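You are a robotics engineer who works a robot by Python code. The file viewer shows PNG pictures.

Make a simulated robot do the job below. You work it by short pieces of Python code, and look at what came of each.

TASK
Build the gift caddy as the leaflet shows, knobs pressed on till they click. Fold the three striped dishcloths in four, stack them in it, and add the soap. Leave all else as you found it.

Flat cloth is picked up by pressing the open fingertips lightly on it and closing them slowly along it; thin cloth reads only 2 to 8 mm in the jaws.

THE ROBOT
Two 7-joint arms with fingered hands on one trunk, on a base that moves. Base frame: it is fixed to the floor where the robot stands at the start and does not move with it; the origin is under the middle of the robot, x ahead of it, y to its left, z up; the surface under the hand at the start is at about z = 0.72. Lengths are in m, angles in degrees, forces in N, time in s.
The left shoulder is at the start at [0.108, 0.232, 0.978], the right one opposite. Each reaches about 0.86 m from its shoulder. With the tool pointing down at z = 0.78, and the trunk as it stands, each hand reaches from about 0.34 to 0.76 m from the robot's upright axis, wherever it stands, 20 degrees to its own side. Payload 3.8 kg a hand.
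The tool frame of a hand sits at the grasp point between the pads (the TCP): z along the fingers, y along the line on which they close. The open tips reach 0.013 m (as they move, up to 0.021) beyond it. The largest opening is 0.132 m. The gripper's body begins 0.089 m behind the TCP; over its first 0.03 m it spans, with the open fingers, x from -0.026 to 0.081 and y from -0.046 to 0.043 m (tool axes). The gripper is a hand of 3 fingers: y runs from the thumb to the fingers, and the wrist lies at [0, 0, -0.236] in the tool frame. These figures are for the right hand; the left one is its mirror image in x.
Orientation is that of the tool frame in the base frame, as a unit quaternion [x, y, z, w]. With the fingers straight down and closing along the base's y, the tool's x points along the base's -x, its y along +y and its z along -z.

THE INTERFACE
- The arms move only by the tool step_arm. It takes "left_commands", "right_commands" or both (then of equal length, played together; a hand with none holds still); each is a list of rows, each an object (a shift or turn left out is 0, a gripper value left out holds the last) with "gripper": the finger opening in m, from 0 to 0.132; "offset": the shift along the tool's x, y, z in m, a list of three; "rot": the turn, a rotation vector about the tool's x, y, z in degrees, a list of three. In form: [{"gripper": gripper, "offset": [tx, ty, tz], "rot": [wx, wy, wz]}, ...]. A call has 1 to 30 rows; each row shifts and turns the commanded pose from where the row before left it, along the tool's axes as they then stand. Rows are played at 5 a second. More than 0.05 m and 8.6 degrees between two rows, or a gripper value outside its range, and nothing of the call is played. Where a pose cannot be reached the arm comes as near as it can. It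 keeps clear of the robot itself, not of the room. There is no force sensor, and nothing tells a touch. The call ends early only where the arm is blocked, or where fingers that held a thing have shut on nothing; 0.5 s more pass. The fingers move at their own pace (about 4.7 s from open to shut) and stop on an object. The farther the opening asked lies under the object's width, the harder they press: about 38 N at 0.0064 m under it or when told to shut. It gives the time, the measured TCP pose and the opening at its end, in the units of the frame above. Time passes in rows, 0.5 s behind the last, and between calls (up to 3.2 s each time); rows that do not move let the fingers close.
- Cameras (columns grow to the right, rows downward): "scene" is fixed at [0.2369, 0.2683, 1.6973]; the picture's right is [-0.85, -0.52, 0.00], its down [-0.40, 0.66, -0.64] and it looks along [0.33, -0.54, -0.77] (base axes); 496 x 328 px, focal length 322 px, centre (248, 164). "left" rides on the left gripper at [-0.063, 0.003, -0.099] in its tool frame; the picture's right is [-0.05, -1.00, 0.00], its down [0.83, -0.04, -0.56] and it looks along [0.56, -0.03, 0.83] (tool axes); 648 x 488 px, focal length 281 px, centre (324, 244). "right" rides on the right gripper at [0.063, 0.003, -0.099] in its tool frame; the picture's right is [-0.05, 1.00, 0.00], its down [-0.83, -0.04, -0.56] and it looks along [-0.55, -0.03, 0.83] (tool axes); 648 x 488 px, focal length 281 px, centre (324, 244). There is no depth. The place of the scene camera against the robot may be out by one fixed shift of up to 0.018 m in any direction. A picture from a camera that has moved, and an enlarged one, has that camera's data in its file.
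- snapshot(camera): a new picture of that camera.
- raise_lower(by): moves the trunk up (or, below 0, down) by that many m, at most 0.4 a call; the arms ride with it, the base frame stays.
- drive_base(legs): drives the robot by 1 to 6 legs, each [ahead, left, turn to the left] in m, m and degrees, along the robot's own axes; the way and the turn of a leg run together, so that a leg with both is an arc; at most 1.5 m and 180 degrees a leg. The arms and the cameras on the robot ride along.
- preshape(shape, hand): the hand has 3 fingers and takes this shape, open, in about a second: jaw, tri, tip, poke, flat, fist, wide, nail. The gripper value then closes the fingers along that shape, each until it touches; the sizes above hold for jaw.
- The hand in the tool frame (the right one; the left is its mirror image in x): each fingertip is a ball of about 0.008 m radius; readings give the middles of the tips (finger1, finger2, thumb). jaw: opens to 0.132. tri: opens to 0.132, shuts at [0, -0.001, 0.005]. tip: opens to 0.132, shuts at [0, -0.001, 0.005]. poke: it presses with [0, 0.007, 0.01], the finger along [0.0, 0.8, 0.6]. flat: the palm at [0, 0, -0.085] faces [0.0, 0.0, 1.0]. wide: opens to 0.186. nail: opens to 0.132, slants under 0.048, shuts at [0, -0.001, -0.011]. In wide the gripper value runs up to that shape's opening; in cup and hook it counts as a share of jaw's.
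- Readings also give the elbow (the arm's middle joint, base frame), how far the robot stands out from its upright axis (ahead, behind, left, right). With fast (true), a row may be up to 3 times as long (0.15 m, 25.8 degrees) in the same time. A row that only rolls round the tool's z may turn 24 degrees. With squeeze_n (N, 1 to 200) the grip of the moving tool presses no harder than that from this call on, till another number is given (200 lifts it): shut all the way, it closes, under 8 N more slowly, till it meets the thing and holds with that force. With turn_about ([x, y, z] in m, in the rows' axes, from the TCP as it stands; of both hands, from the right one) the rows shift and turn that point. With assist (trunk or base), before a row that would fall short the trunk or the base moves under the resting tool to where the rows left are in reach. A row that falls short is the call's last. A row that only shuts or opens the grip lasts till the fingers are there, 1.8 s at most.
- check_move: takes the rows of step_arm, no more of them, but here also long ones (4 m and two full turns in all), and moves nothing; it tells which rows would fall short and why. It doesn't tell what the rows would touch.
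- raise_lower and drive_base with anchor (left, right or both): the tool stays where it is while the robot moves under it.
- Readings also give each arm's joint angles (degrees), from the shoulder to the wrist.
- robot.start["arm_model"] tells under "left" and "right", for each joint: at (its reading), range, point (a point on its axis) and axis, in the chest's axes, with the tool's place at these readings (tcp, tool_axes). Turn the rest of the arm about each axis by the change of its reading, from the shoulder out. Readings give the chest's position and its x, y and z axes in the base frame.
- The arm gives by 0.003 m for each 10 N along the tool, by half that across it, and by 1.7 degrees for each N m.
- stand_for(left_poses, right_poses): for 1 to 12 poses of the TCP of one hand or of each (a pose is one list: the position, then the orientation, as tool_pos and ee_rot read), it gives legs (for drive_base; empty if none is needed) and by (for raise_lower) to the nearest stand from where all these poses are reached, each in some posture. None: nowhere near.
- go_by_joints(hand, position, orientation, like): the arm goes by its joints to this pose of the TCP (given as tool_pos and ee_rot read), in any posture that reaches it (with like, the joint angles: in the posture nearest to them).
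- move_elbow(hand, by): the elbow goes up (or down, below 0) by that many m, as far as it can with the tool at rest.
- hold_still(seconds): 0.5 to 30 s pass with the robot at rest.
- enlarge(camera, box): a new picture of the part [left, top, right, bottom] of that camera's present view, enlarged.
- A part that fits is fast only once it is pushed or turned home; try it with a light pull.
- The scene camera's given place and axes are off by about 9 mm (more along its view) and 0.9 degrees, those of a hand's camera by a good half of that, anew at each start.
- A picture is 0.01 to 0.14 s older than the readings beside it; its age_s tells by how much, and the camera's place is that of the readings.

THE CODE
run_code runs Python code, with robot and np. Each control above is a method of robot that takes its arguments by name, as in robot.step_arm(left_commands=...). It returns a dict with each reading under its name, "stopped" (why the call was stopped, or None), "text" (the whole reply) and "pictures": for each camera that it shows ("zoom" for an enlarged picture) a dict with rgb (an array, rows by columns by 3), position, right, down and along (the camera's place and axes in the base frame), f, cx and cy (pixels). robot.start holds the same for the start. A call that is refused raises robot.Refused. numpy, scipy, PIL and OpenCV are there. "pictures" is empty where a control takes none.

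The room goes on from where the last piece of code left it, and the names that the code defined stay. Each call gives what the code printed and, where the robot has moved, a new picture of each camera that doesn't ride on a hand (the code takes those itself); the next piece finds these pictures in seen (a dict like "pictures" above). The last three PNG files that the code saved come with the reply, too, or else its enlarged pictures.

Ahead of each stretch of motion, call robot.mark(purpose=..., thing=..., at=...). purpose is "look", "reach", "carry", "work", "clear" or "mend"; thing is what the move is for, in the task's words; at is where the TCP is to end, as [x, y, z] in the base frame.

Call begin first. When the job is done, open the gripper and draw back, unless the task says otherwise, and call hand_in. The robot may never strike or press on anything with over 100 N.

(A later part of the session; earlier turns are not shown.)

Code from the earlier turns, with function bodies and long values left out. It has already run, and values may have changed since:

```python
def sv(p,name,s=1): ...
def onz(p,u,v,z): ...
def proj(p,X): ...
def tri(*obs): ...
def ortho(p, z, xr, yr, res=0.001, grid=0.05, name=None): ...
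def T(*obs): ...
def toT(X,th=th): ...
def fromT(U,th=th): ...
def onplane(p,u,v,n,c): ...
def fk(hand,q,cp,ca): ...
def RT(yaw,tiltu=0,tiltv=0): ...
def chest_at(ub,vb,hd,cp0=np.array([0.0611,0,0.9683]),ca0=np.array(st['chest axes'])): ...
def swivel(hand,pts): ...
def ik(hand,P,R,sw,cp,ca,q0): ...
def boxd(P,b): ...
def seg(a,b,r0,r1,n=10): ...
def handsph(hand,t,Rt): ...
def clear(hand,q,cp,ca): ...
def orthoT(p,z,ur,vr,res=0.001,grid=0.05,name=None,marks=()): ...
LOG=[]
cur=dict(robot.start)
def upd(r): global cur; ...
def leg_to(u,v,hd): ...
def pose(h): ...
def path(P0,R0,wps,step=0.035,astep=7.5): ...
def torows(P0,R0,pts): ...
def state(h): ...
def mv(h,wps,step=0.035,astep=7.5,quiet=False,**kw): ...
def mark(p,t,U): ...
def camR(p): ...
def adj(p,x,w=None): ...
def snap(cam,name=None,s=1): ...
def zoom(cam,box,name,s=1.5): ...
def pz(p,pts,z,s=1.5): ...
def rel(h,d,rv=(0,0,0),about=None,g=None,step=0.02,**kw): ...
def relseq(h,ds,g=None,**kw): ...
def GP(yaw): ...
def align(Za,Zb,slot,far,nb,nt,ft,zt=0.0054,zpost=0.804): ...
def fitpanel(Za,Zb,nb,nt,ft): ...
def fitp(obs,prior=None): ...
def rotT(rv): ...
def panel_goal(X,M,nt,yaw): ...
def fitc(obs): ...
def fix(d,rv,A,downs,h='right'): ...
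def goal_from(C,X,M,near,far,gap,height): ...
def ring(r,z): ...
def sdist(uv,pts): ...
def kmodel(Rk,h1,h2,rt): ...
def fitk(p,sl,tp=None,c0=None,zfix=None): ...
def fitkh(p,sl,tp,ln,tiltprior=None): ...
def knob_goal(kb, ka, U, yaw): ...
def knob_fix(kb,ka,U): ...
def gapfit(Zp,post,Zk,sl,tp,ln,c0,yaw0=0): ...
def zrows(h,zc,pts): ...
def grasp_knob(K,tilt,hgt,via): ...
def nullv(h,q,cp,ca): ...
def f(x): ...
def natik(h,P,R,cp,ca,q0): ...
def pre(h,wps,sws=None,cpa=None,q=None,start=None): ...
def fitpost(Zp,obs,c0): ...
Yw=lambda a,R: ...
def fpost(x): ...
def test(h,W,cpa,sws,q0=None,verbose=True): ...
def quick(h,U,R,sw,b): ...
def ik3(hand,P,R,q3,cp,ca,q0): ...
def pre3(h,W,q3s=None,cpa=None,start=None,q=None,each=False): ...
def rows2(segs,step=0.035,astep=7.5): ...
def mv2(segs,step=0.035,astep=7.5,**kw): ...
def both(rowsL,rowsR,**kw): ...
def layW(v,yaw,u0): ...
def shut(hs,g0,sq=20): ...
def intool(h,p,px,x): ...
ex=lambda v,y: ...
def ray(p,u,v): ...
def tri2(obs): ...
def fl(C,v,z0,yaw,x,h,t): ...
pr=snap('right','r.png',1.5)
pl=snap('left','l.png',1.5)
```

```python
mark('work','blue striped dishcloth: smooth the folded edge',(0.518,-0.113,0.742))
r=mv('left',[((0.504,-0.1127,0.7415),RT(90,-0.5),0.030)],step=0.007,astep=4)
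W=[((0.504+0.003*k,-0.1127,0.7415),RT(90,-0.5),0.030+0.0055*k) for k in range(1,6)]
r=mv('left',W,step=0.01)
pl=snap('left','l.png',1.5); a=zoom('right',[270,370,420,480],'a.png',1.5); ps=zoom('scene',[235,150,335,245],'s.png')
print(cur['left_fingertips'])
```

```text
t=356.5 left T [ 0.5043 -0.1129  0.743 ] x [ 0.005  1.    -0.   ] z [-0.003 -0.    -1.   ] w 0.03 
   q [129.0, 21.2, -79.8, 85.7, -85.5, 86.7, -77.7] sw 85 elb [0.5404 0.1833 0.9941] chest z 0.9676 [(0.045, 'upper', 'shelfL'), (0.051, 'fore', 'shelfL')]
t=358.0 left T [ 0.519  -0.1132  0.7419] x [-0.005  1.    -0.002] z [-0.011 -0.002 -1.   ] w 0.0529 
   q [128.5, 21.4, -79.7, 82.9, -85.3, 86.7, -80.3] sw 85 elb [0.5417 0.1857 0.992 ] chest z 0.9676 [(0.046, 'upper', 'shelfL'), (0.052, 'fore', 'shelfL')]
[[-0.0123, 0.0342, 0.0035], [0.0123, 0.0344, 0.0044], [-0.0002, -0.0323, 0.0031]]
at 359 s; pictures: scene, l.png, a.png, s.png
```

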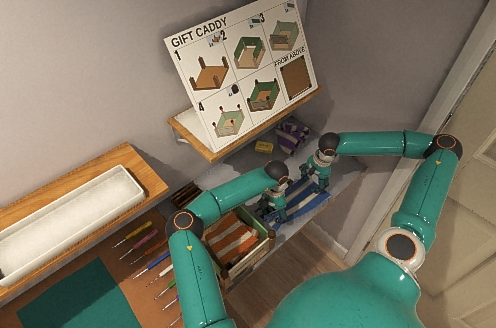

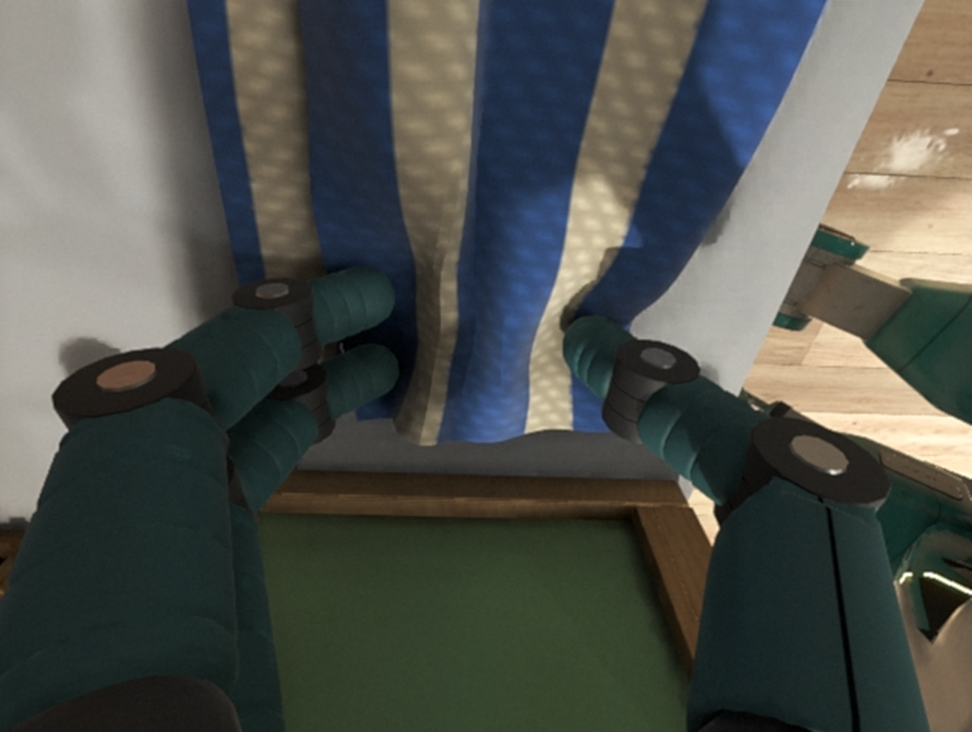

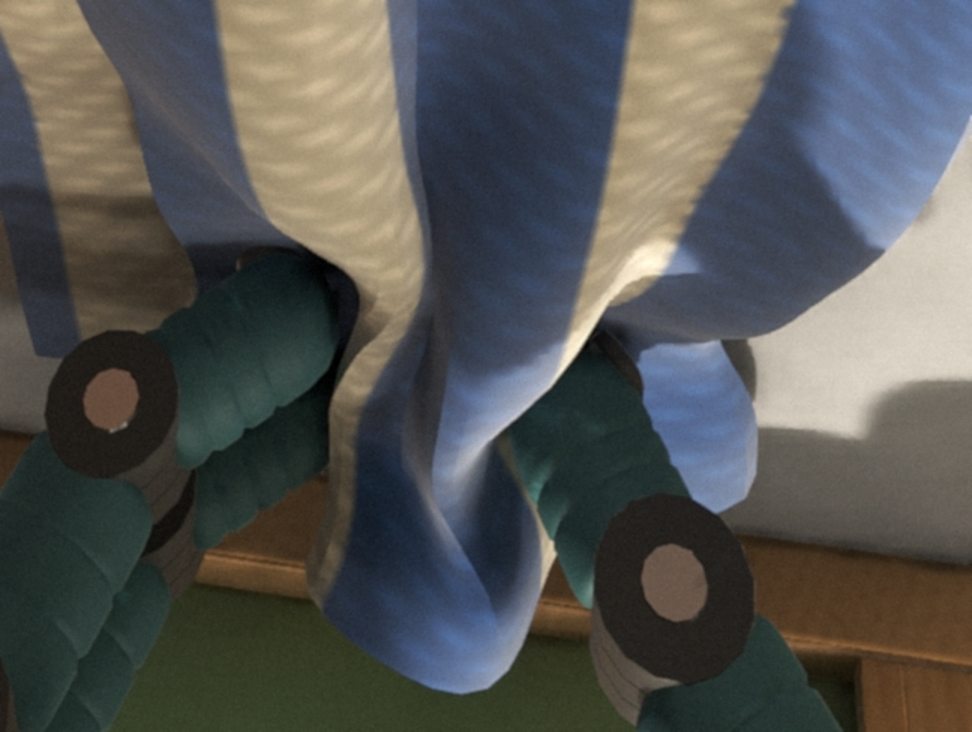

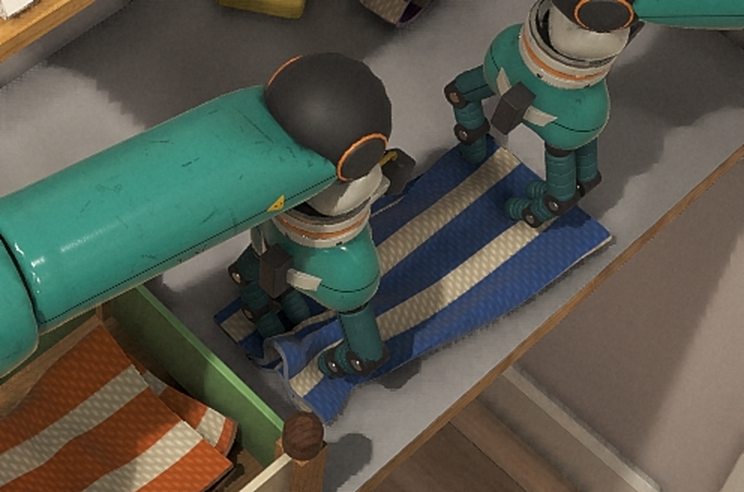

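```python
print(pz(pl,[(235,270),(190,10),(320,250),(298,10),(358,418),(630,330),(700,240),(822,10),(600,430)],0.731))
pr=snap('right','r.png',1.5)
b=zoom('left',[200,170,450,330],'b.png',1.5)
ps=zoom('scene',[250,190,300,240],'s.png')
for l in LOG[-3:]: print(l if not isinstance(l,dict) else l.get('text')[:1500])
```

```text
[[ 0.58762 -0.1291 ]
 [ 0.5819  -0.18332]
 [ 0.56401 -0.13582]
 [ 0.56059 -0.18456]
 [ 0.56049 -0.07814]
 [ 0.47638 -0.11628]
 [ 0.46459 -0.14372]
 [ 0.45567 -0.19068]
 [ 0.47709 -0.07649]]
time: 0.0
left_tool_pos: [0.4232, 0.1168, 0.9247]
left_ee_rot: [-0.003, 1.0, 0.003, -0.002]
left_width: 0.1319
left_shape: jaw
left_fingertips: [[-0.0121, 0.0742, 0.0049], [0.0116, 0.0738, 0.0052], [-0.0003, -0.0754, 0.0039]]
left_joint angles: [142.5, 68.3, -73.5, 115.0, -61.6, 98.3, -8.5]
left_elbow: [0.353, 0.4011, 1.1059]
right_tool_pos: [0.3445, -0.2762, 0.9165]
right_ee_rot: [-0.002, 1.0, -0.003, 0.001]
right_width: 0.1319
right_shape: jaw
right_fingertips: [[0.0122, 0.0736, 0.0048], [-0.012, 0.0738, 0.0047], [0.0005, -0.0747, 0.004]]
right_joint angles: [149.3, 104.4, -80.3, 134.3, 123.8, -101.0, -25.6]
right_elbow: [0.198, -0.5259, 1.0809]
trunk travel left (down, up): [-0.264, 0.218]
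robot x, y, heading: [0.0011, -0.0009, -0.2]
stands out: [0.51, 0.3, 0.46, 0.59]
chest position: [0.0611, -0.0, 0.9683]
chest axes: [[0.8234, 0.0, -0.5674], [0.0, 1.0, 0.0], [0.5674, 0.0, 0.8234]]
time: 0.0
left_tool_pos: [0.4232, 0.1168, 0.9247]
left_ee_rot: [-0.003, 1.0, 0.003, -0.002]
left_width: 0.1319
left_shape: jaw
left_fingertips: [[-0.0121, 0.0742, 0.0049], [0.0116, 0.0738, 0.0052], [-0.0003, -0.0754, 0.0039]]
left_joint angles: [142.5, 68.3, -73.5, 115.0, -61.6, 98.3, -8.5]
left_elbow: [0.353, 0.4011, 1.1059]
right_tool_pos: [0.3445, -0.2762, 0.9165]
right_ee_rot: [-0.002, 1.0, -0.003, 0.001]
right_width: 0.1319
right_shape: jaw
right_fingertips: [[0.0122, 0.0736, 0.0048], [-0.012, 0.0738, 0.0047], [0.0005, -0.0747, 0.004]]
right_joint angles: [149.3, 104.4, -80.3, 134.3, 123.8, -101.0, -25.6]
right_elbow: [0.198, -0.5259, 1.0809]
trunk travel left (down, up): [-0.264, 0.218]
robot x, y, heading: [0.0011, -0.0009, -0.2]
stands out: [0.51, 0.3, 0.46, 0.59]
chest position: [0.0611, -0.0, 0.9683]
chest axes: [[0.8234, 0.0, -0.5674], [0.0, 1.0, 0.0], [0.5674, 0.0, 0.8234]]
time: 0.0
left_tool_pos: [0.4232, 0.1168, 0.9247]
left_ee_rot: [-0.003, 1.0, 0.003, -0.002]
left_width: 0.1319
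left_shape: jaw
left_fingertips: [[-0.0121, 0.0742, 0.0049], [0.0116, 0.0738, 0.0052], [-0.0003, -0.0754, 0.0039]]
left_joint angles: [142.5, 68.3, -73.5, 115.0, -61.6, 98.3, -8.5]
left_elbow: [0.353, 0.4011, 1.1059]
right_tool_pos: [0.3445, -0.2762, 0.9165]
right_ee_rot: [-0.002, 1.0, -0.003, 0.001]
right_width: 0.1319
right_shape: jaw
right_fingertips: [[0.0122, 0.0736, 0.0048], [-0.012, 0.0738, 0.0047], [0.0005, -0.0747, 0.004]]
right_joint angles: [149.3, 104.4, -80.3, 134.3, 123.8, -101.0, -25.6]
right_elbow: [0.198, -0.5259, 1.0809]
trunk travel left (down, up): [-0.264, 0.218]
robot x, y, heading: [0.0011, -0.0009, -0.2]
stands out: [0.51, 0.3, 0.46, 0.59]
chest position: [0.0611, -0.0, 0.9683]
chest axes: [[0.8234, 0.0, -0.5674], [0.0, 1.0, 0.0], [0.5674, 0.0, 0.8234]]
at 359 s; pictures: r.png, b.png, s.png
```

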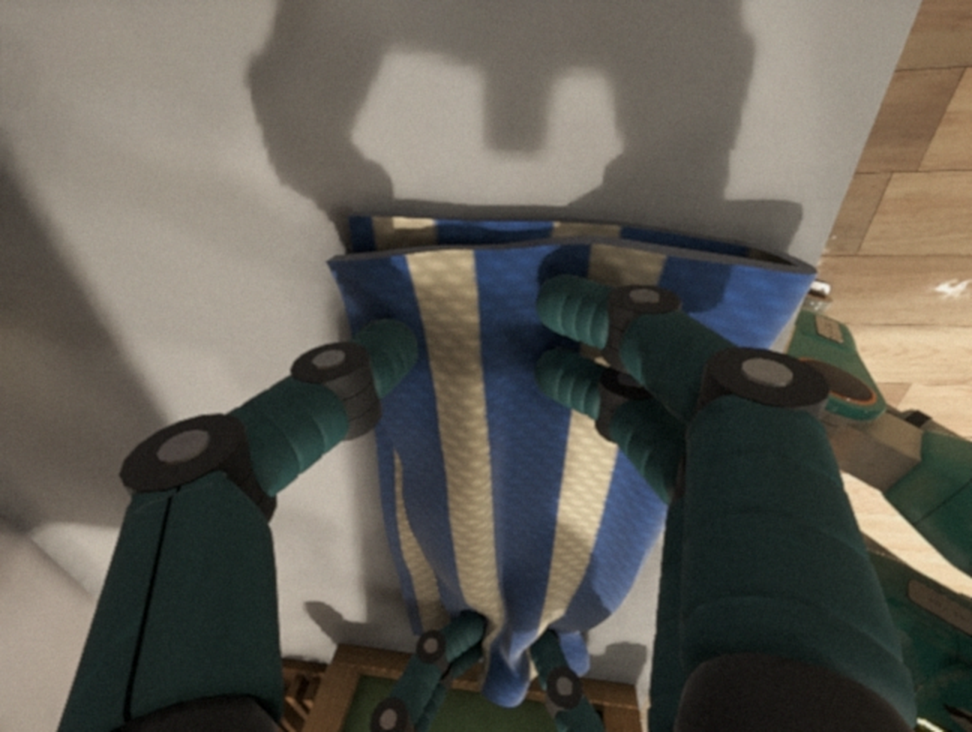

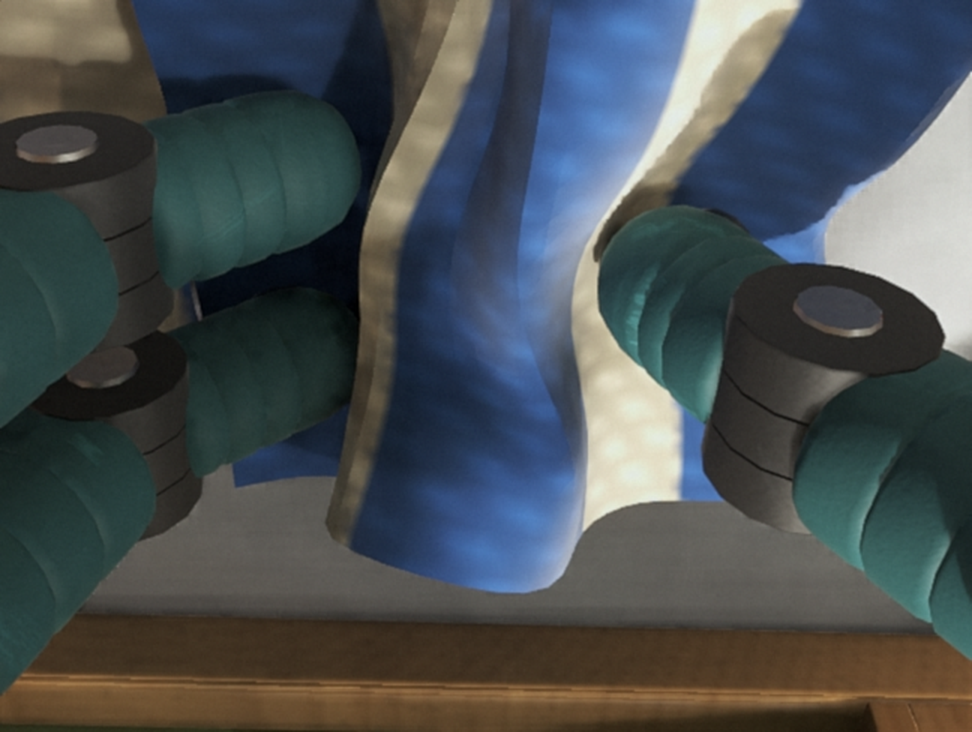

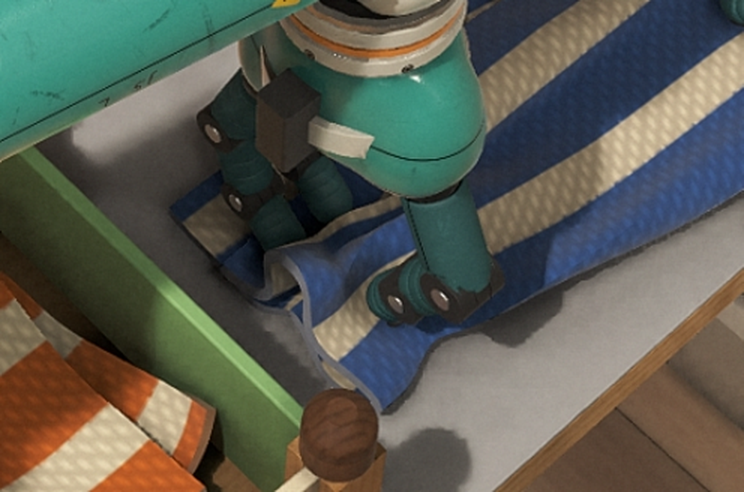

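```python
def thumbwp(ut,zt,t,g,v=-0.1127):
    a=np.radians(t); d=g/2+0.008
    return ((ut+d*np.cos(a)-0.0035*np.sin(a),v,zt+d*np.sin(a)+0.0035*np.cos(a)),RT(90,t),g)
W=[thumbwp(0.486,0.7385,5,0.055),thumbwp(0.484,0.7385,10,0.057)]+[thumbwp(0.484-0.0055*k,0.7382,10,0.057+0.005*k) for k in range(1,7)]
mark('mend','blue striped dishcloth: draw the crease straight',W[-1][0])
r=mv('left',W,step=0.01,astep=6)
pl=snap('left','l.png',1.5); a=zoom('right',[250,370,420,480],'a.png',1.5); ps=zoom('scene',[235,150,335,245],'s.png')
print(cur['left_fingertips'])
```

```text
t=361.0 left T [ 0.5013 -0.112   0.7496] x [0.003 1.    0.001] z [ 0.168  0.001 -0.986] w 0.089 
   q [132.5, 20.4, -82.3, 92.2, -92.0, 87.1, -69.4] sw 81 elb [0.5363 0.1755 1.0121] chest z 0.9676 [(0.043, 'upper', 'shelfL'), (0.049, 'fore', 'shelfL')]
[[-0.0122, 0.0508, 0.0067], [0.0122, 0.0511, 0.0066], [0.0001, -0.0599, 0.0032]]
at 362 s; pictures: scene, l.png, a.png, s.png
```

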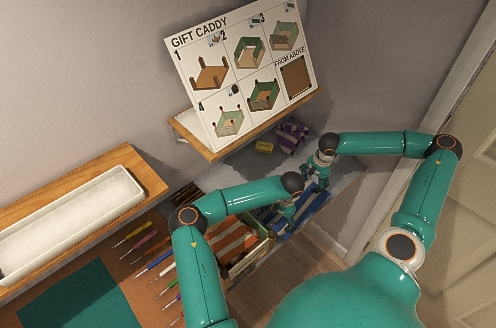

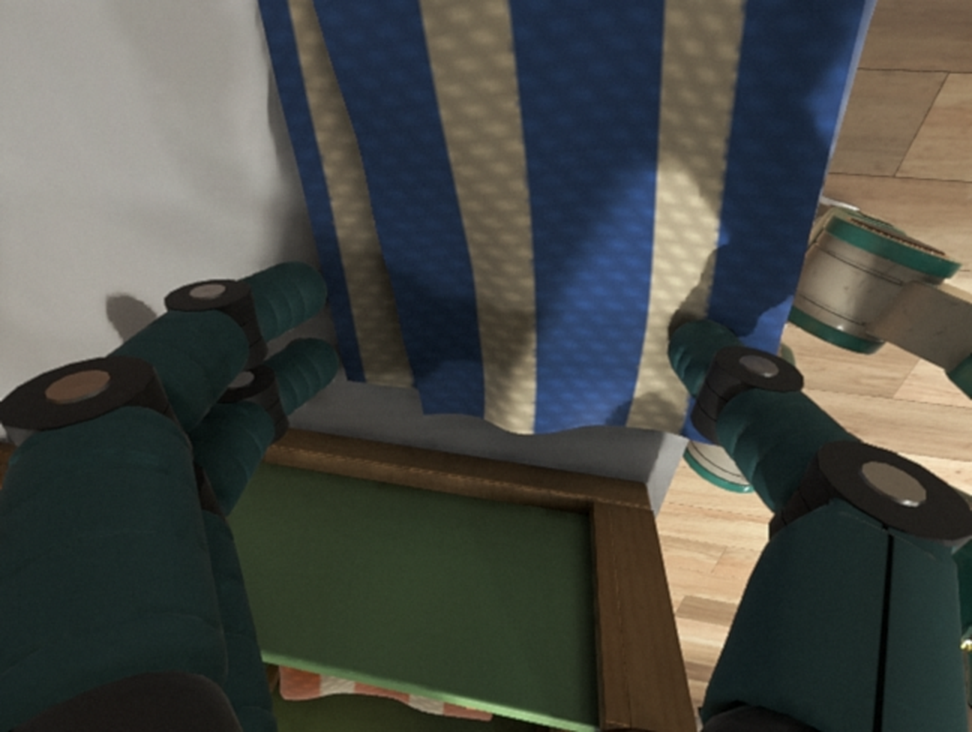

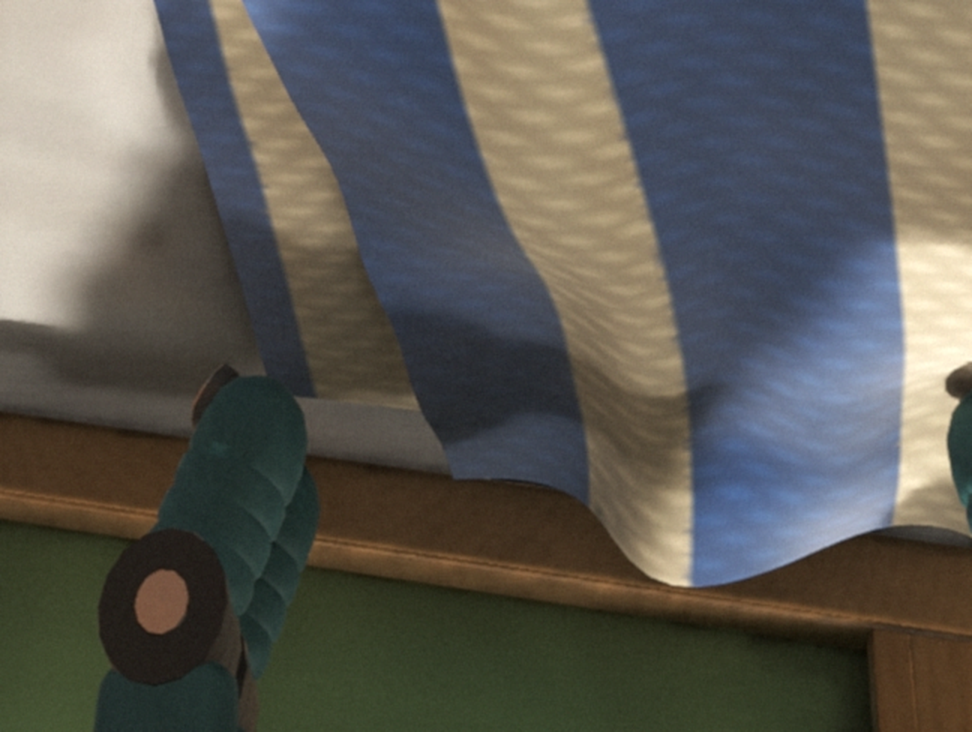

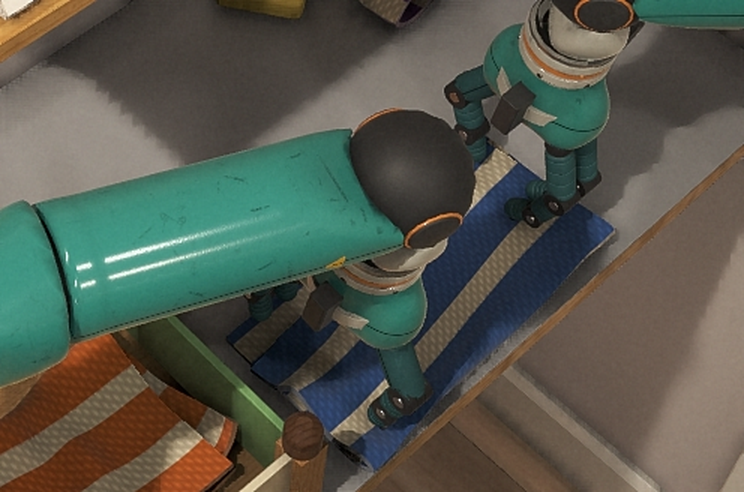

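```python
pr=snap('right','r.png',1.5)
print(pz(pl,[(346,380),(415,388),(423,413),(260,5),(314,5),(690,440),(790,320),(868,5)],0.731))
orthoT(pr,0.731,(0.40,0.62),(-0.38,-0.04),res=0.0004,name='o1.png')
orthoT(pl,0.731,(0.40,0.62),(-0.38,-0.04),res=0.0004,name='o2.png')
```

```text
[[ 0.5551  -0.08021]
 [ 0.52874 -0.08106]
 [ 0.52617 -0.0698 ]
 [ 0.56081 -0.18585]
 [ 0.54749 -0.18623]
 [ 0.4316  -0.07555]
 [ 0.41964 -0.1233 ]
 [ 0.43353 -0.18947]]
at 362 s; pictures: r.png, o1.png, o2.png
```

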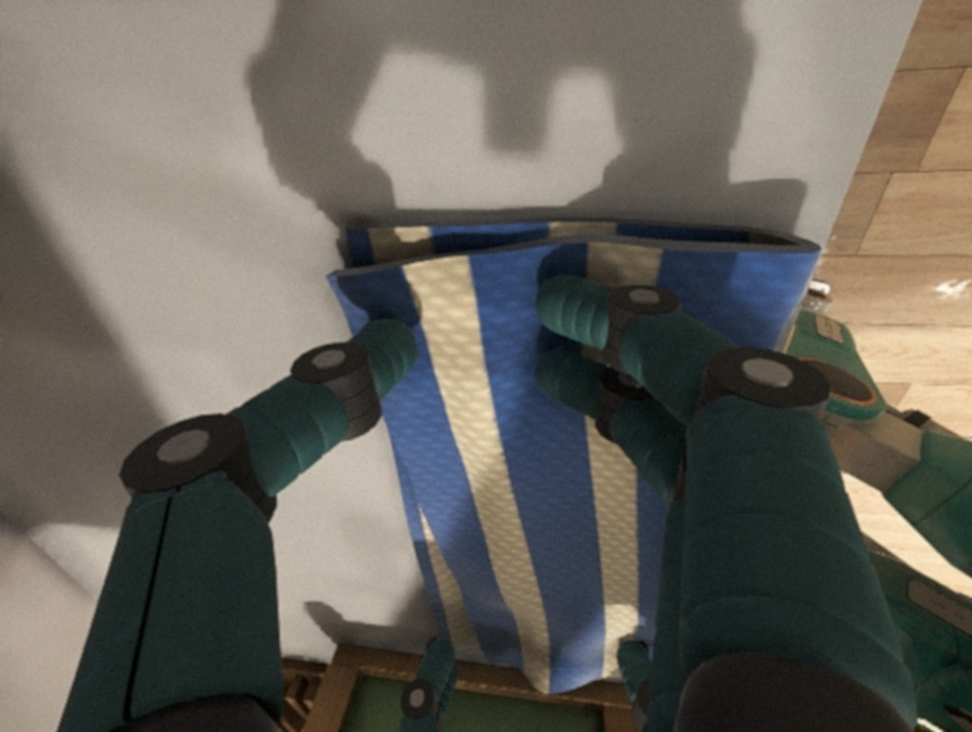

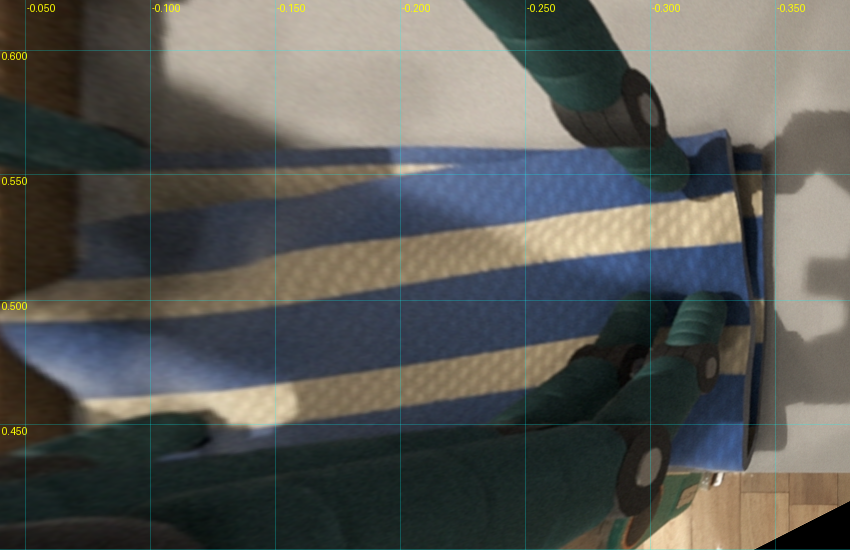

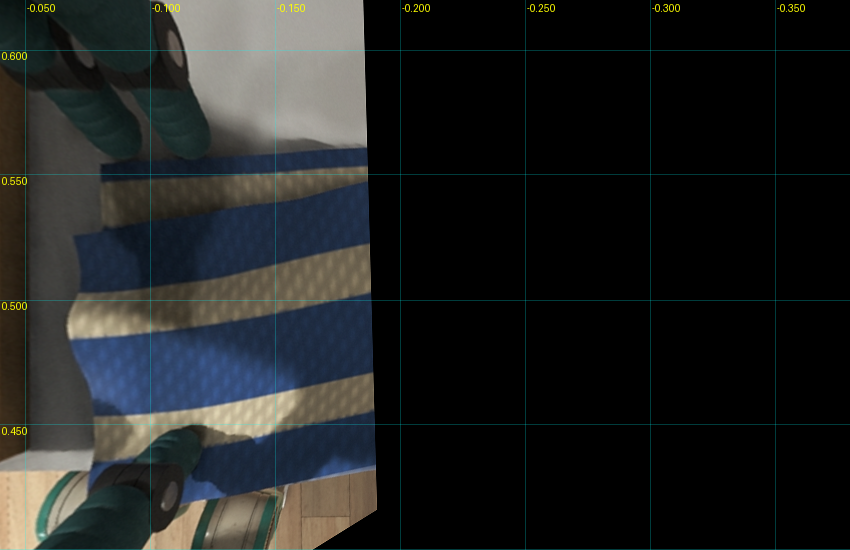

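```python
b=zoom('left',[215,220,375,310],'b.png',1.5)
a=zoom('right',[280,405,380,470],'a.png',1.5)
ps=zoom('scene',[255,195,295,230],'s.png')
```

```text
at 362 s; pictures: b.png, a.png, s.png
```

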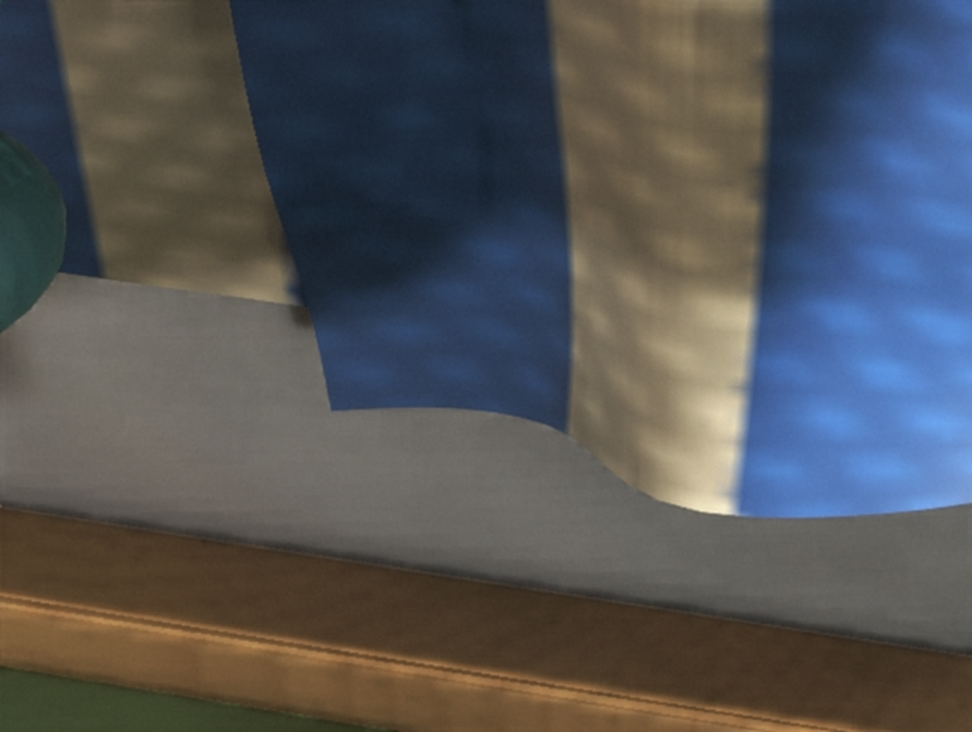

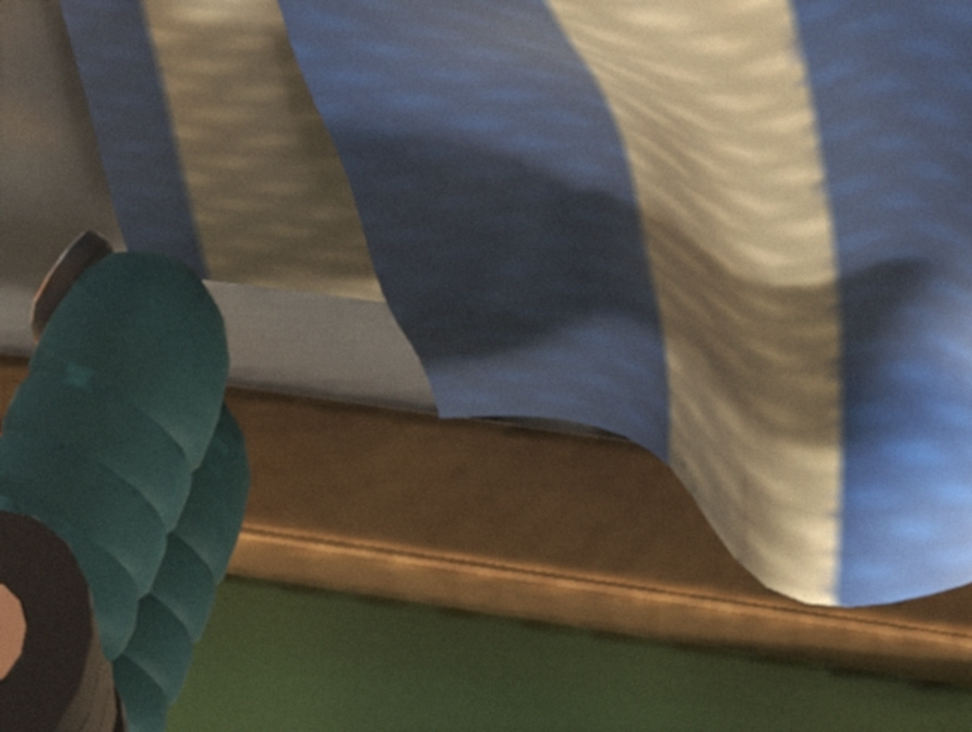

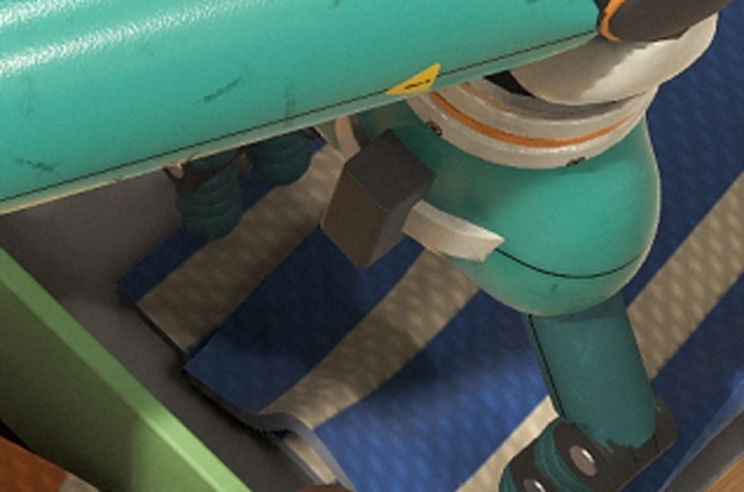

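```python
for n,pb,pa in [('upper corner',(331,410),(440,417)),('white start',(568,432),(668,462)),('white end',(738,516),(838,606)),('lower border',(103,277),(207,280))]:
    print(n,tri2([(b,pb),(a,pa)]))
print(pz(b,[(331,410),(103,277),(300,305)],0.729))
```

```text
upper corner (array([ 0.5318, -0.0722,  0.7321]), [0.0014, 0.0014])
white start (array([ 0.5093, -0.0754,  0.7343]), [0.0013, 0.0013])
white end (array([ 0.4932, -0.0779,  0.7446]), [0.0011, 0.0011])
lower border (array([ 0.5557, -0.0788,  0.7256]), [0.0014, 0.0014])
[[ 0.53447 -0.06881]
 [ 0.55544 -0.08074]
 [ 0.53664 -0.08071]]
at 362 s; pictures: none, as the robot has not moved
```

```python
def tw(ut,vt,zt,t,tv,g):
    R=RT(90,t,tv); off=R@np.array([0,-(g/2+0.009),0.0035])
    P=fromT((ut,vt,zt))-off
    return (tuple(toT(P)),R,g)
W=[tw(0.449,-0.112,0.752,10,1,0.078),tw(0.475,-0.098,0.768,11,4,0.062),tw(0.508,-0.080,0.764,12,7,0.047),tw(0.520,-0.0735,0.750,12,8,0.042),tw(0.520,-0.0735,0.7355,12,8,0.042)+(0.008,)]
for w in W: print(np.round(w[0],4))
pre3('left',[w[:2] for w in W]+[tw(0.55,-0.0735,0.7355,12,8,0.042)[:2]],q3s=(-85,-72),each=True)
```

```text
[ 0.4957 -0.1122  0.7638]
[ 0.5136 -0.0988  0.779 ]
[ 0.5391 -0.0812  0.7741]
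[ 0.5486 -0.0748  0.7596]
[ 0.5486 -0.0748  0.7451]
     [ 0.496 -0.112  0.764] [137  20 -85  92 -88  85 -69] sw 76 (0.045, 'upper', 'shelfL')
     [ 0.514 -0.099  0.779] [138  22 -85  90 -86  89 -72] sw 75 (0.045, 'upper', 'shelfL')
     [ 0.539 -0.081  0.774] [137  23 -85  89 -88  92 -76] sw 76 (0.039, 'upper', 'shelfL')
     [ 0.549 -0.075  0.76 ] [134  23 -85  88 -90  93 -77] sw 77 (0.037, 'upper', 'shelfL')
     [ 0.549 -0.075  0.745] [132  23 -85  88 -92  92 -77] sw 79 (0.038, 'upper', 'shelfL')
     [ 0.579 -0.075  0.745] [132  23 -85  83 -93  92 -82] sw 79 (0.038, 'upper', 'shelfL')
left q3 -85 ikerr 0 [(('upper', 'shelfL'), (0.037, [0.55, -0.07, 0.76])), (('fore', 'shelfL'), (0.043, [0.55, -0.07, 0.76])), (('upper', 'tray'), (0.057, [0.55, -0.07, 0.76]))] end q [132  23 -85  83 -93  92 -82]
     [ 0.496 -0.112  0.764] [126  18 -72  92 -99  98 -70] sw 93 (0.059, 'upper', 'shelfL')
     [ 0.514 -0.099  0.779] [128  19 -72  90 -97 101 -73] sw 91 (0.051, 'upper', 'shelfL')
     [ 0.539 -0.081  0.774] [126  21 -72  89 -99 104 -77] sw 92 (0.051, 'upper', 'shelfL')
     [ 0.549 -0.075  0.76 ] [ 124   21  -72   88 -101  104  -78] sw 93 (0.058, 'upper', 'shelfL')
     [ 0.549 -0.075  0.745] [ 122   20  -72   88 -103  104  -78] sw 95 (0.067, 'upper', 'shelfL')
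     [ 0.579 -0.075  0.745] [ 122   21  -72   83 -104  103  -84] sw 95 (0.065, 'upper', 'shelfL')
left q3 -72 ikerr 0 [(('upper', 'shelfL'), (0.051, [0.51, -0.1, 0.78])), (('fore', 'shelfL'), (0.057, [0.51, -0.1, 0.78])), (('upper', 'tray'), (0.072, [0.54, -0.08, 0.77]))] end q [ 122   21  -72   83 -104  103  -84]
at 362 s; pictures: none, as the robot has not moved
```

```python
mark('mend','blue striped dishcloth: align the upper corner',(0.56,-0.075,0.745))
r=mv('left',W+[tw(0.532,-0.0735,0.7355,12,8,0.042)+(0.004,)],step=0.022,astep=6)
pl=snap('left','l.png',1.5); a=zoom('right',[250,370,420,480],'a.png',1.5); ps=zoom('scene',[235,150,335,245],'s.png')
print(cur['left_fingertips'])
```

```text
t=364.3 left T [ 0.5596 -0.0752  0.7463] x [-0.005  0.991  0.137] z [ 0.207  0.135 -0.969] w 0.0426 
   q [133.1, 22.8, -86.4, 86.3, -91.0, 91.0, -78.5] sw 77 elb [0.5402 0.1868 1.0181] chest z 0.9683 [(0.037, 'upper', 'shelfL'), (0.043, 'fore', 'shelfL')]
[[-0.0119, 0.0287, 0.0053], [0.0117, 0.029, 0.0053], [0.0002, -0.0324, 0.0037]]
at 364 s; pictures: scene, l.png, a.png, s.png
```

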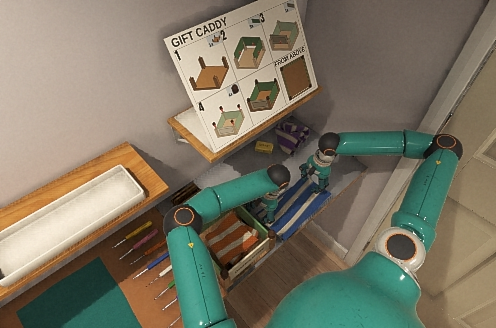

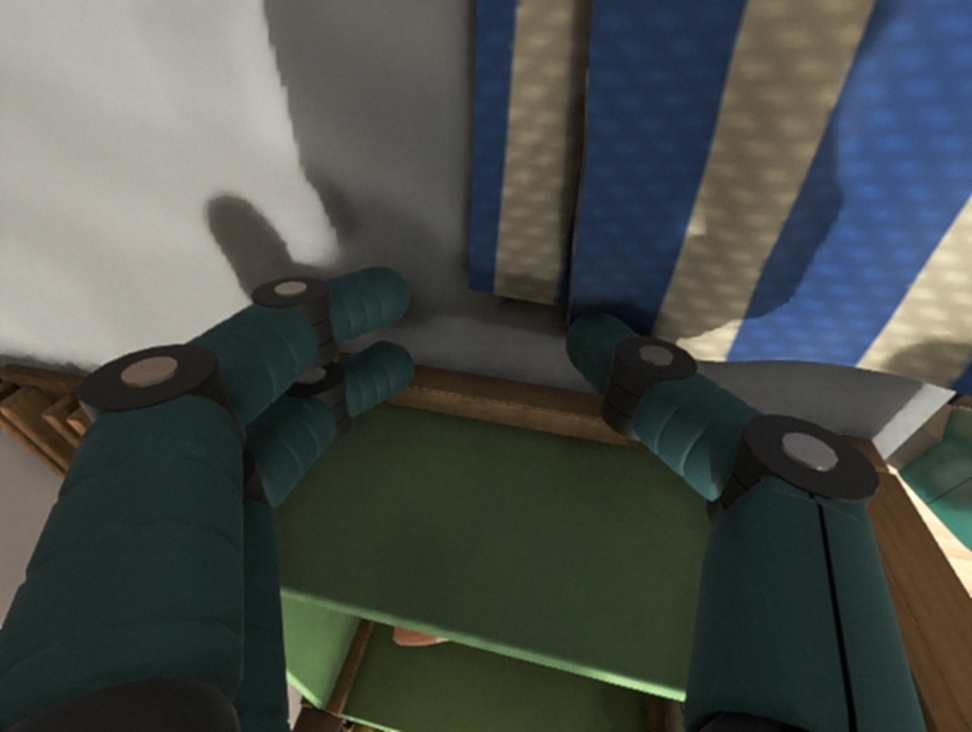

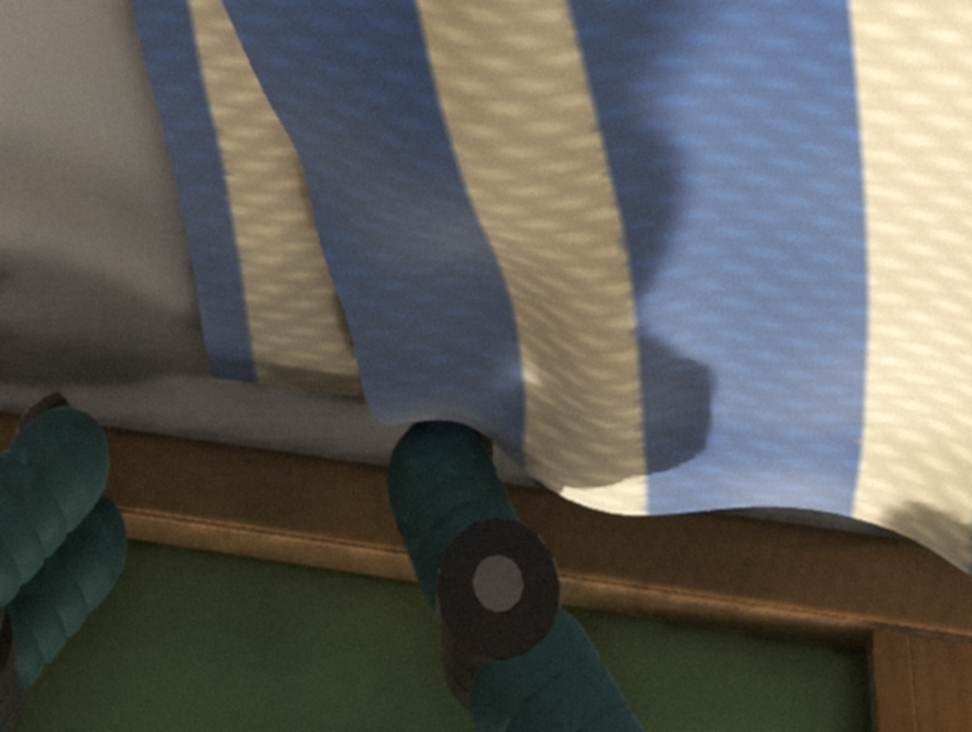

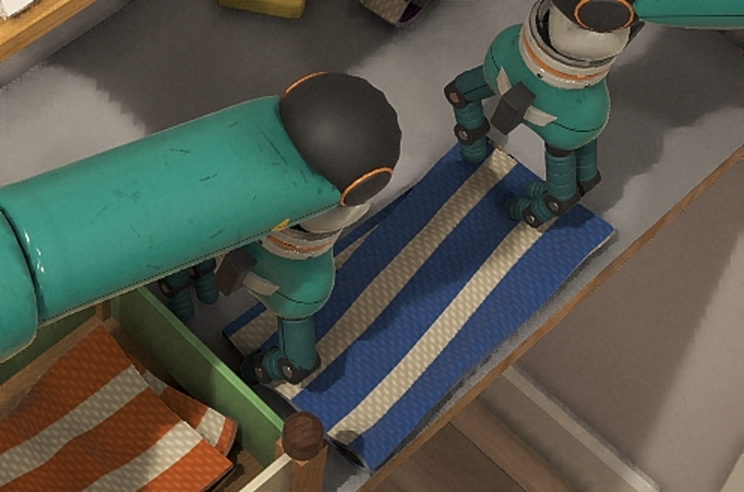

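```python
mark('mend','blue striped dishcloth: align the upper corner',(0.555,-0.075,0.741))
W=[tw(0.531,-0.0735,0.7355,13,8,0.037),tw(0.530,-0.0735,0.7355,14,8,0.032),tw(0.530,-0.0735,0.7355,15,8,0.027),tw(0.530,-0.0735,0.7355,15,8,0.022),tw(0.530,-0.0735,0.7355,10,8,0.018),tw(0.530,-0.0735,0.7355,4.5,8,0.018)]
r=mv('left',W,step=0.02,astep=6)
pl=snap('left','l.png',1.5); a=zoom('right',[250,370,420,480],'a.png',1.5)
print(cur['left_fingertips'])
P,R=pose('left'); print([toT(P+R@np.array(t)).round(4) for t in cur['left_fingertips']])
```

```text
t=366.0 left T [ 0.548  -0.0742  0.7395] x [0.002 0.99  0.14 ] z [ 0.083  0.14  -0.987] w 0.0165 
   q [130.9, 22.7, -84.4, 83.1, -86.3, 91.5, -82.0] sw 80 elb [0.5415 0.1895 1.0059] chest z 0.9683 [(0.039, 'upper', 'shelfL'), (0.045, 'fore', 'shelfL')]
[[-0.0122, 0.0133, 0.004], [0.0116, 0.0129, 0.004], [0.0003, -0.0117, 0.0019]]
[array([ 0.5615, -0.0859,  0.7349]), array([ 0.5612, -0.0623,  0.7382]), array([ 0.5364, -0.0734,  0.7367])]
at 366 s; pictures: scene, l.png, a.png
```

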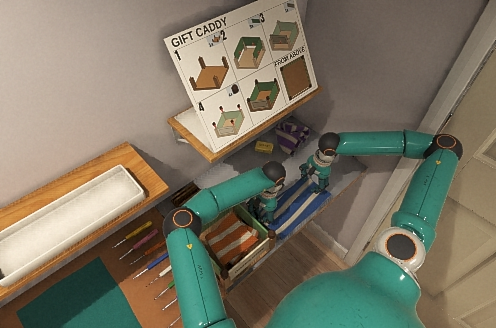

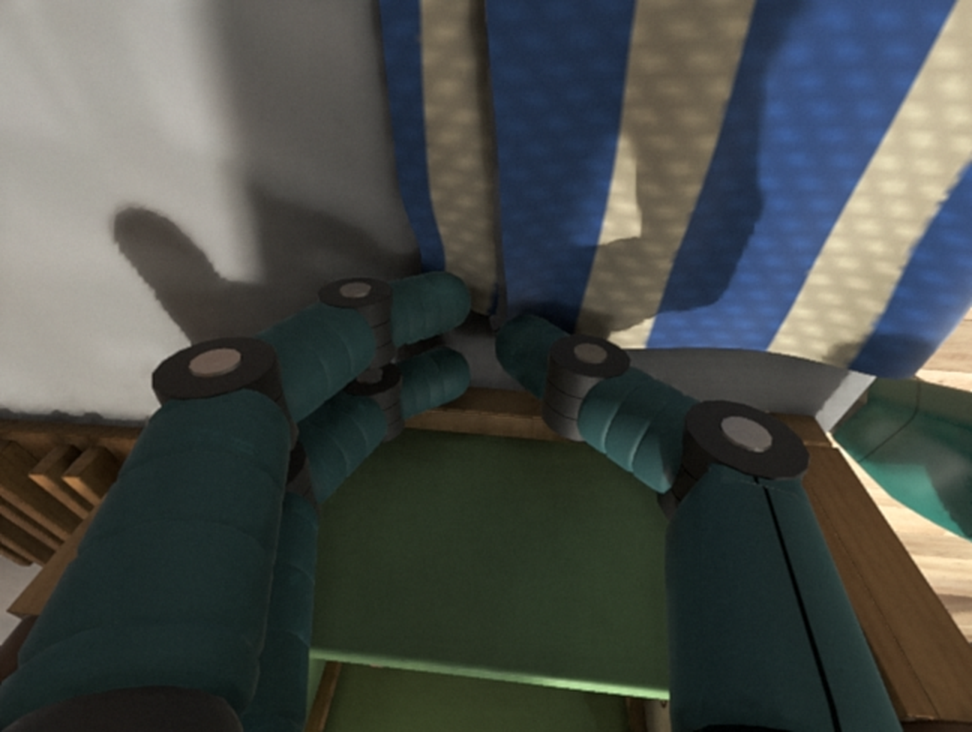

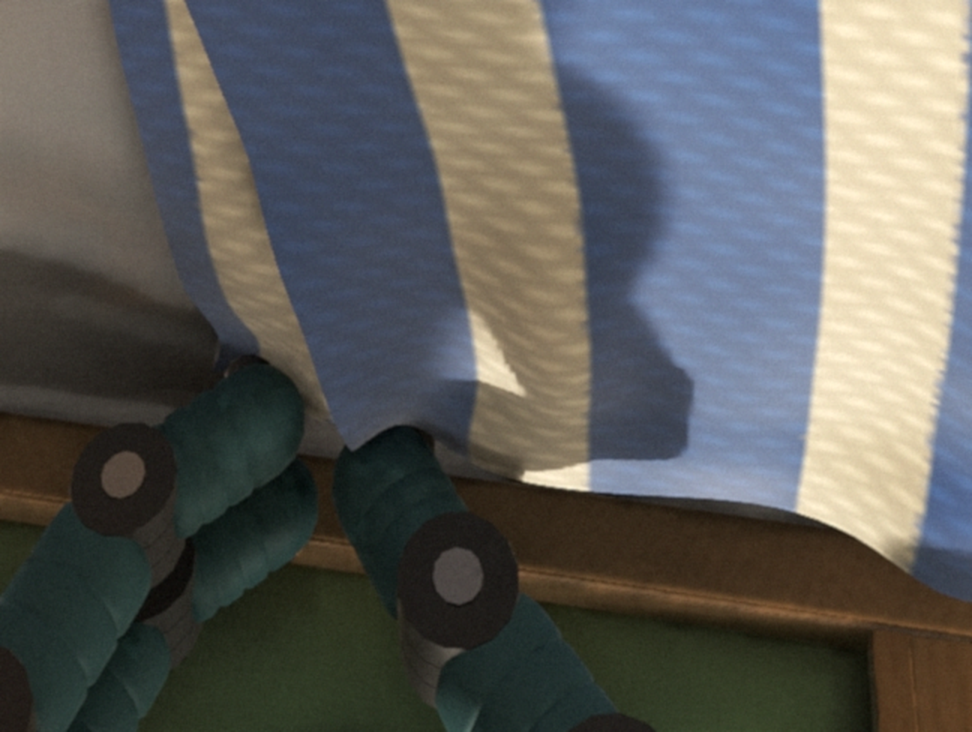

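```python
b=zoom('left',[280,170,380,250],'b.png',1.5)
a=zoom('right',[280,410,345,460],'a.png',1.5)
```

```text
at 366 s; pictures: b.png, a.png
```

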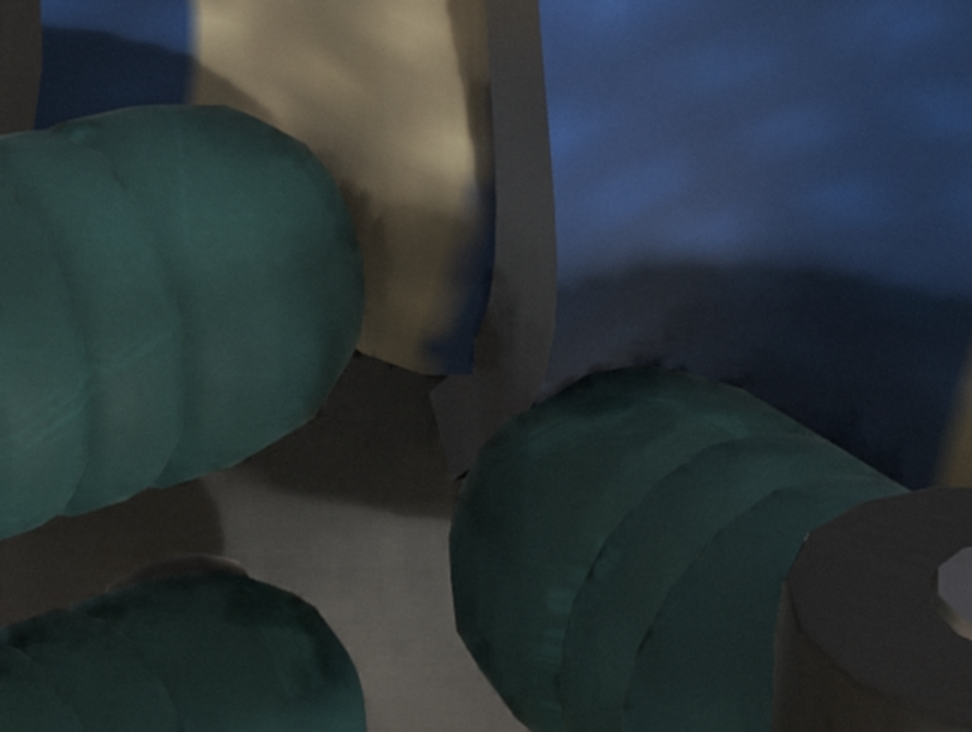

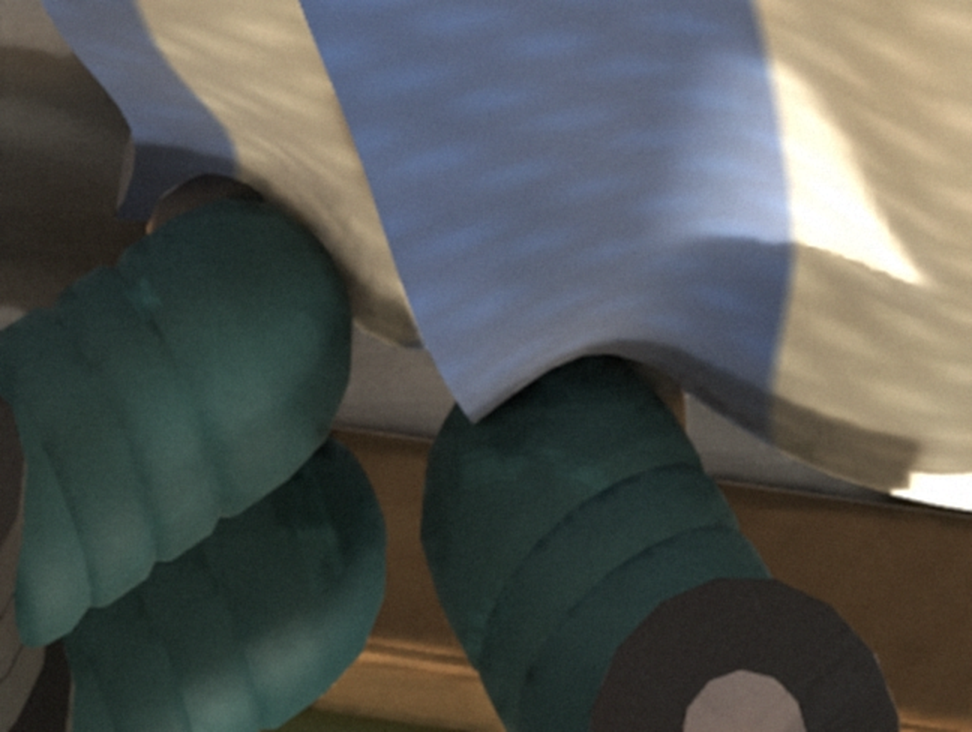

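```python
WL=[((0.547,-0.078,0.765),RT(90,5,6),0.024),((0.535,-0.095,0.81),RT(92,4,2),0.034),((0.50,-0.10,0.862),RT(100,2),0.04),((0.475,0.08,0.88),RT(110,0),0.04),((0.475,0.27,0.88),RT(120,0),0.04)]
WR=[((0.520,-0.312,0.765),RT(270,7),0.036),((0.512,-0.305,0.785),RT(260,5),0.04),((0.505,-0.29,0.795),RT(240,3),0.044),((0.498,-0.245,0.795),RT(205,1),0.044),((0.495,-0.21,0.785),RT(180,0,1),0.044)]
pre3('left',[w[:2] for w in WL],q3s=(-85,-68)); pre3('right',[w[:2] for w in WR],q3s=(-100,-82))
```

```text
left q3 -85 ikerr 0 [(('upper', 'shelfL'), (0.034, [0.55, -0.08, 0.76])), (('fore', 'shelfL'), (0.04, [0.55, -0.08, 0.76])), (('upper', 'tray'), (0.054, [0.55, -0.08, 0.76]))] end q [148  99 -85 139 -60  93 -68]
left q3 -68 ikerr 0 [(('upper', 'shelfL'), (0.021, [0.48, 0.01, 0.87])), (('fore', 'shelfL'), (0.027, [0.48, 0.01, 0.87])), (('upper', 'tray'), (0.039, [0.48, 0.01, 0.87]))] end q [133  98 -68 139 -60  96 -66]
right q3 -100 ikerr 0 [(('upper', 'frame'), (0.031, [0.52, -0.31, 0.76])), (('fore', 'frame'), (0.037, [0.52, -0.31, 0.76])), (('upper', 'wallR'), (0.051, [0.52, -0.31, 0.76]))] end q [ 139   87 -100  124  104  -77  -38]
right q3 -82 ikerr 0 [(('upper', 'frame'), (0.027, [0.52, -0.31, 0.76])), (('fore', 'frame'), (0.033, [0.52, -0.31, 0.76])), (('upper', 'wallR'), (0.047, [0.52, -0.31, 0.76]))] end q [124  87 -82 124 102 -84 -36]
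at 366 s; pictures: none, as the robot has not moved
```

```python
mark('reach','blue striped dishcloth: second fold',(0.495,-0.21,0.785))
r=mv2(list(zip(WL,WR)),step=0.04,astep=8)
pr=snap('right','r.png',1.5); ps=zoom('scene',[235,150,335,245],'s.png')
orthoT(ps,0.731,(0.40,0.62),(-0.38,-0.04),res=0.0004,name='o1.png')
```

```text
t=369.8 left T [0.4751 0.27   0.8809] x [-0.498  0.867 -0.001] z [-0.001 -0.002 -1.   ] w 0.0386 
   q [126.7, 97.1, -59.9, 138.3, -59.2, 97.2, -65.6] sw 89 elb [0.4214 0.5599 1.0651] chest z 0.9679 [(0.103, 'cam', 'shelfL'), (0.109, 'palm', 'shelfL')]
t=369.8 right T [ 0.4953 -0.2103  0.7842] x [-1.     0.004 -0.006] z [ 0.006  0.013 -1.   ] w 0.0414 
   q [135.6, 87.0, -95.7, 124.0, 103.3, -78.9, -36.6] sw 75 elb [ 0.295  -0.4308  1.0672] chest z 0.9679 [(0.056, 'upper', 'frame'), (0.062, 'fore', 'frame')]
at 370 s; pictures: scene, r.png, s.png, o1.png
```

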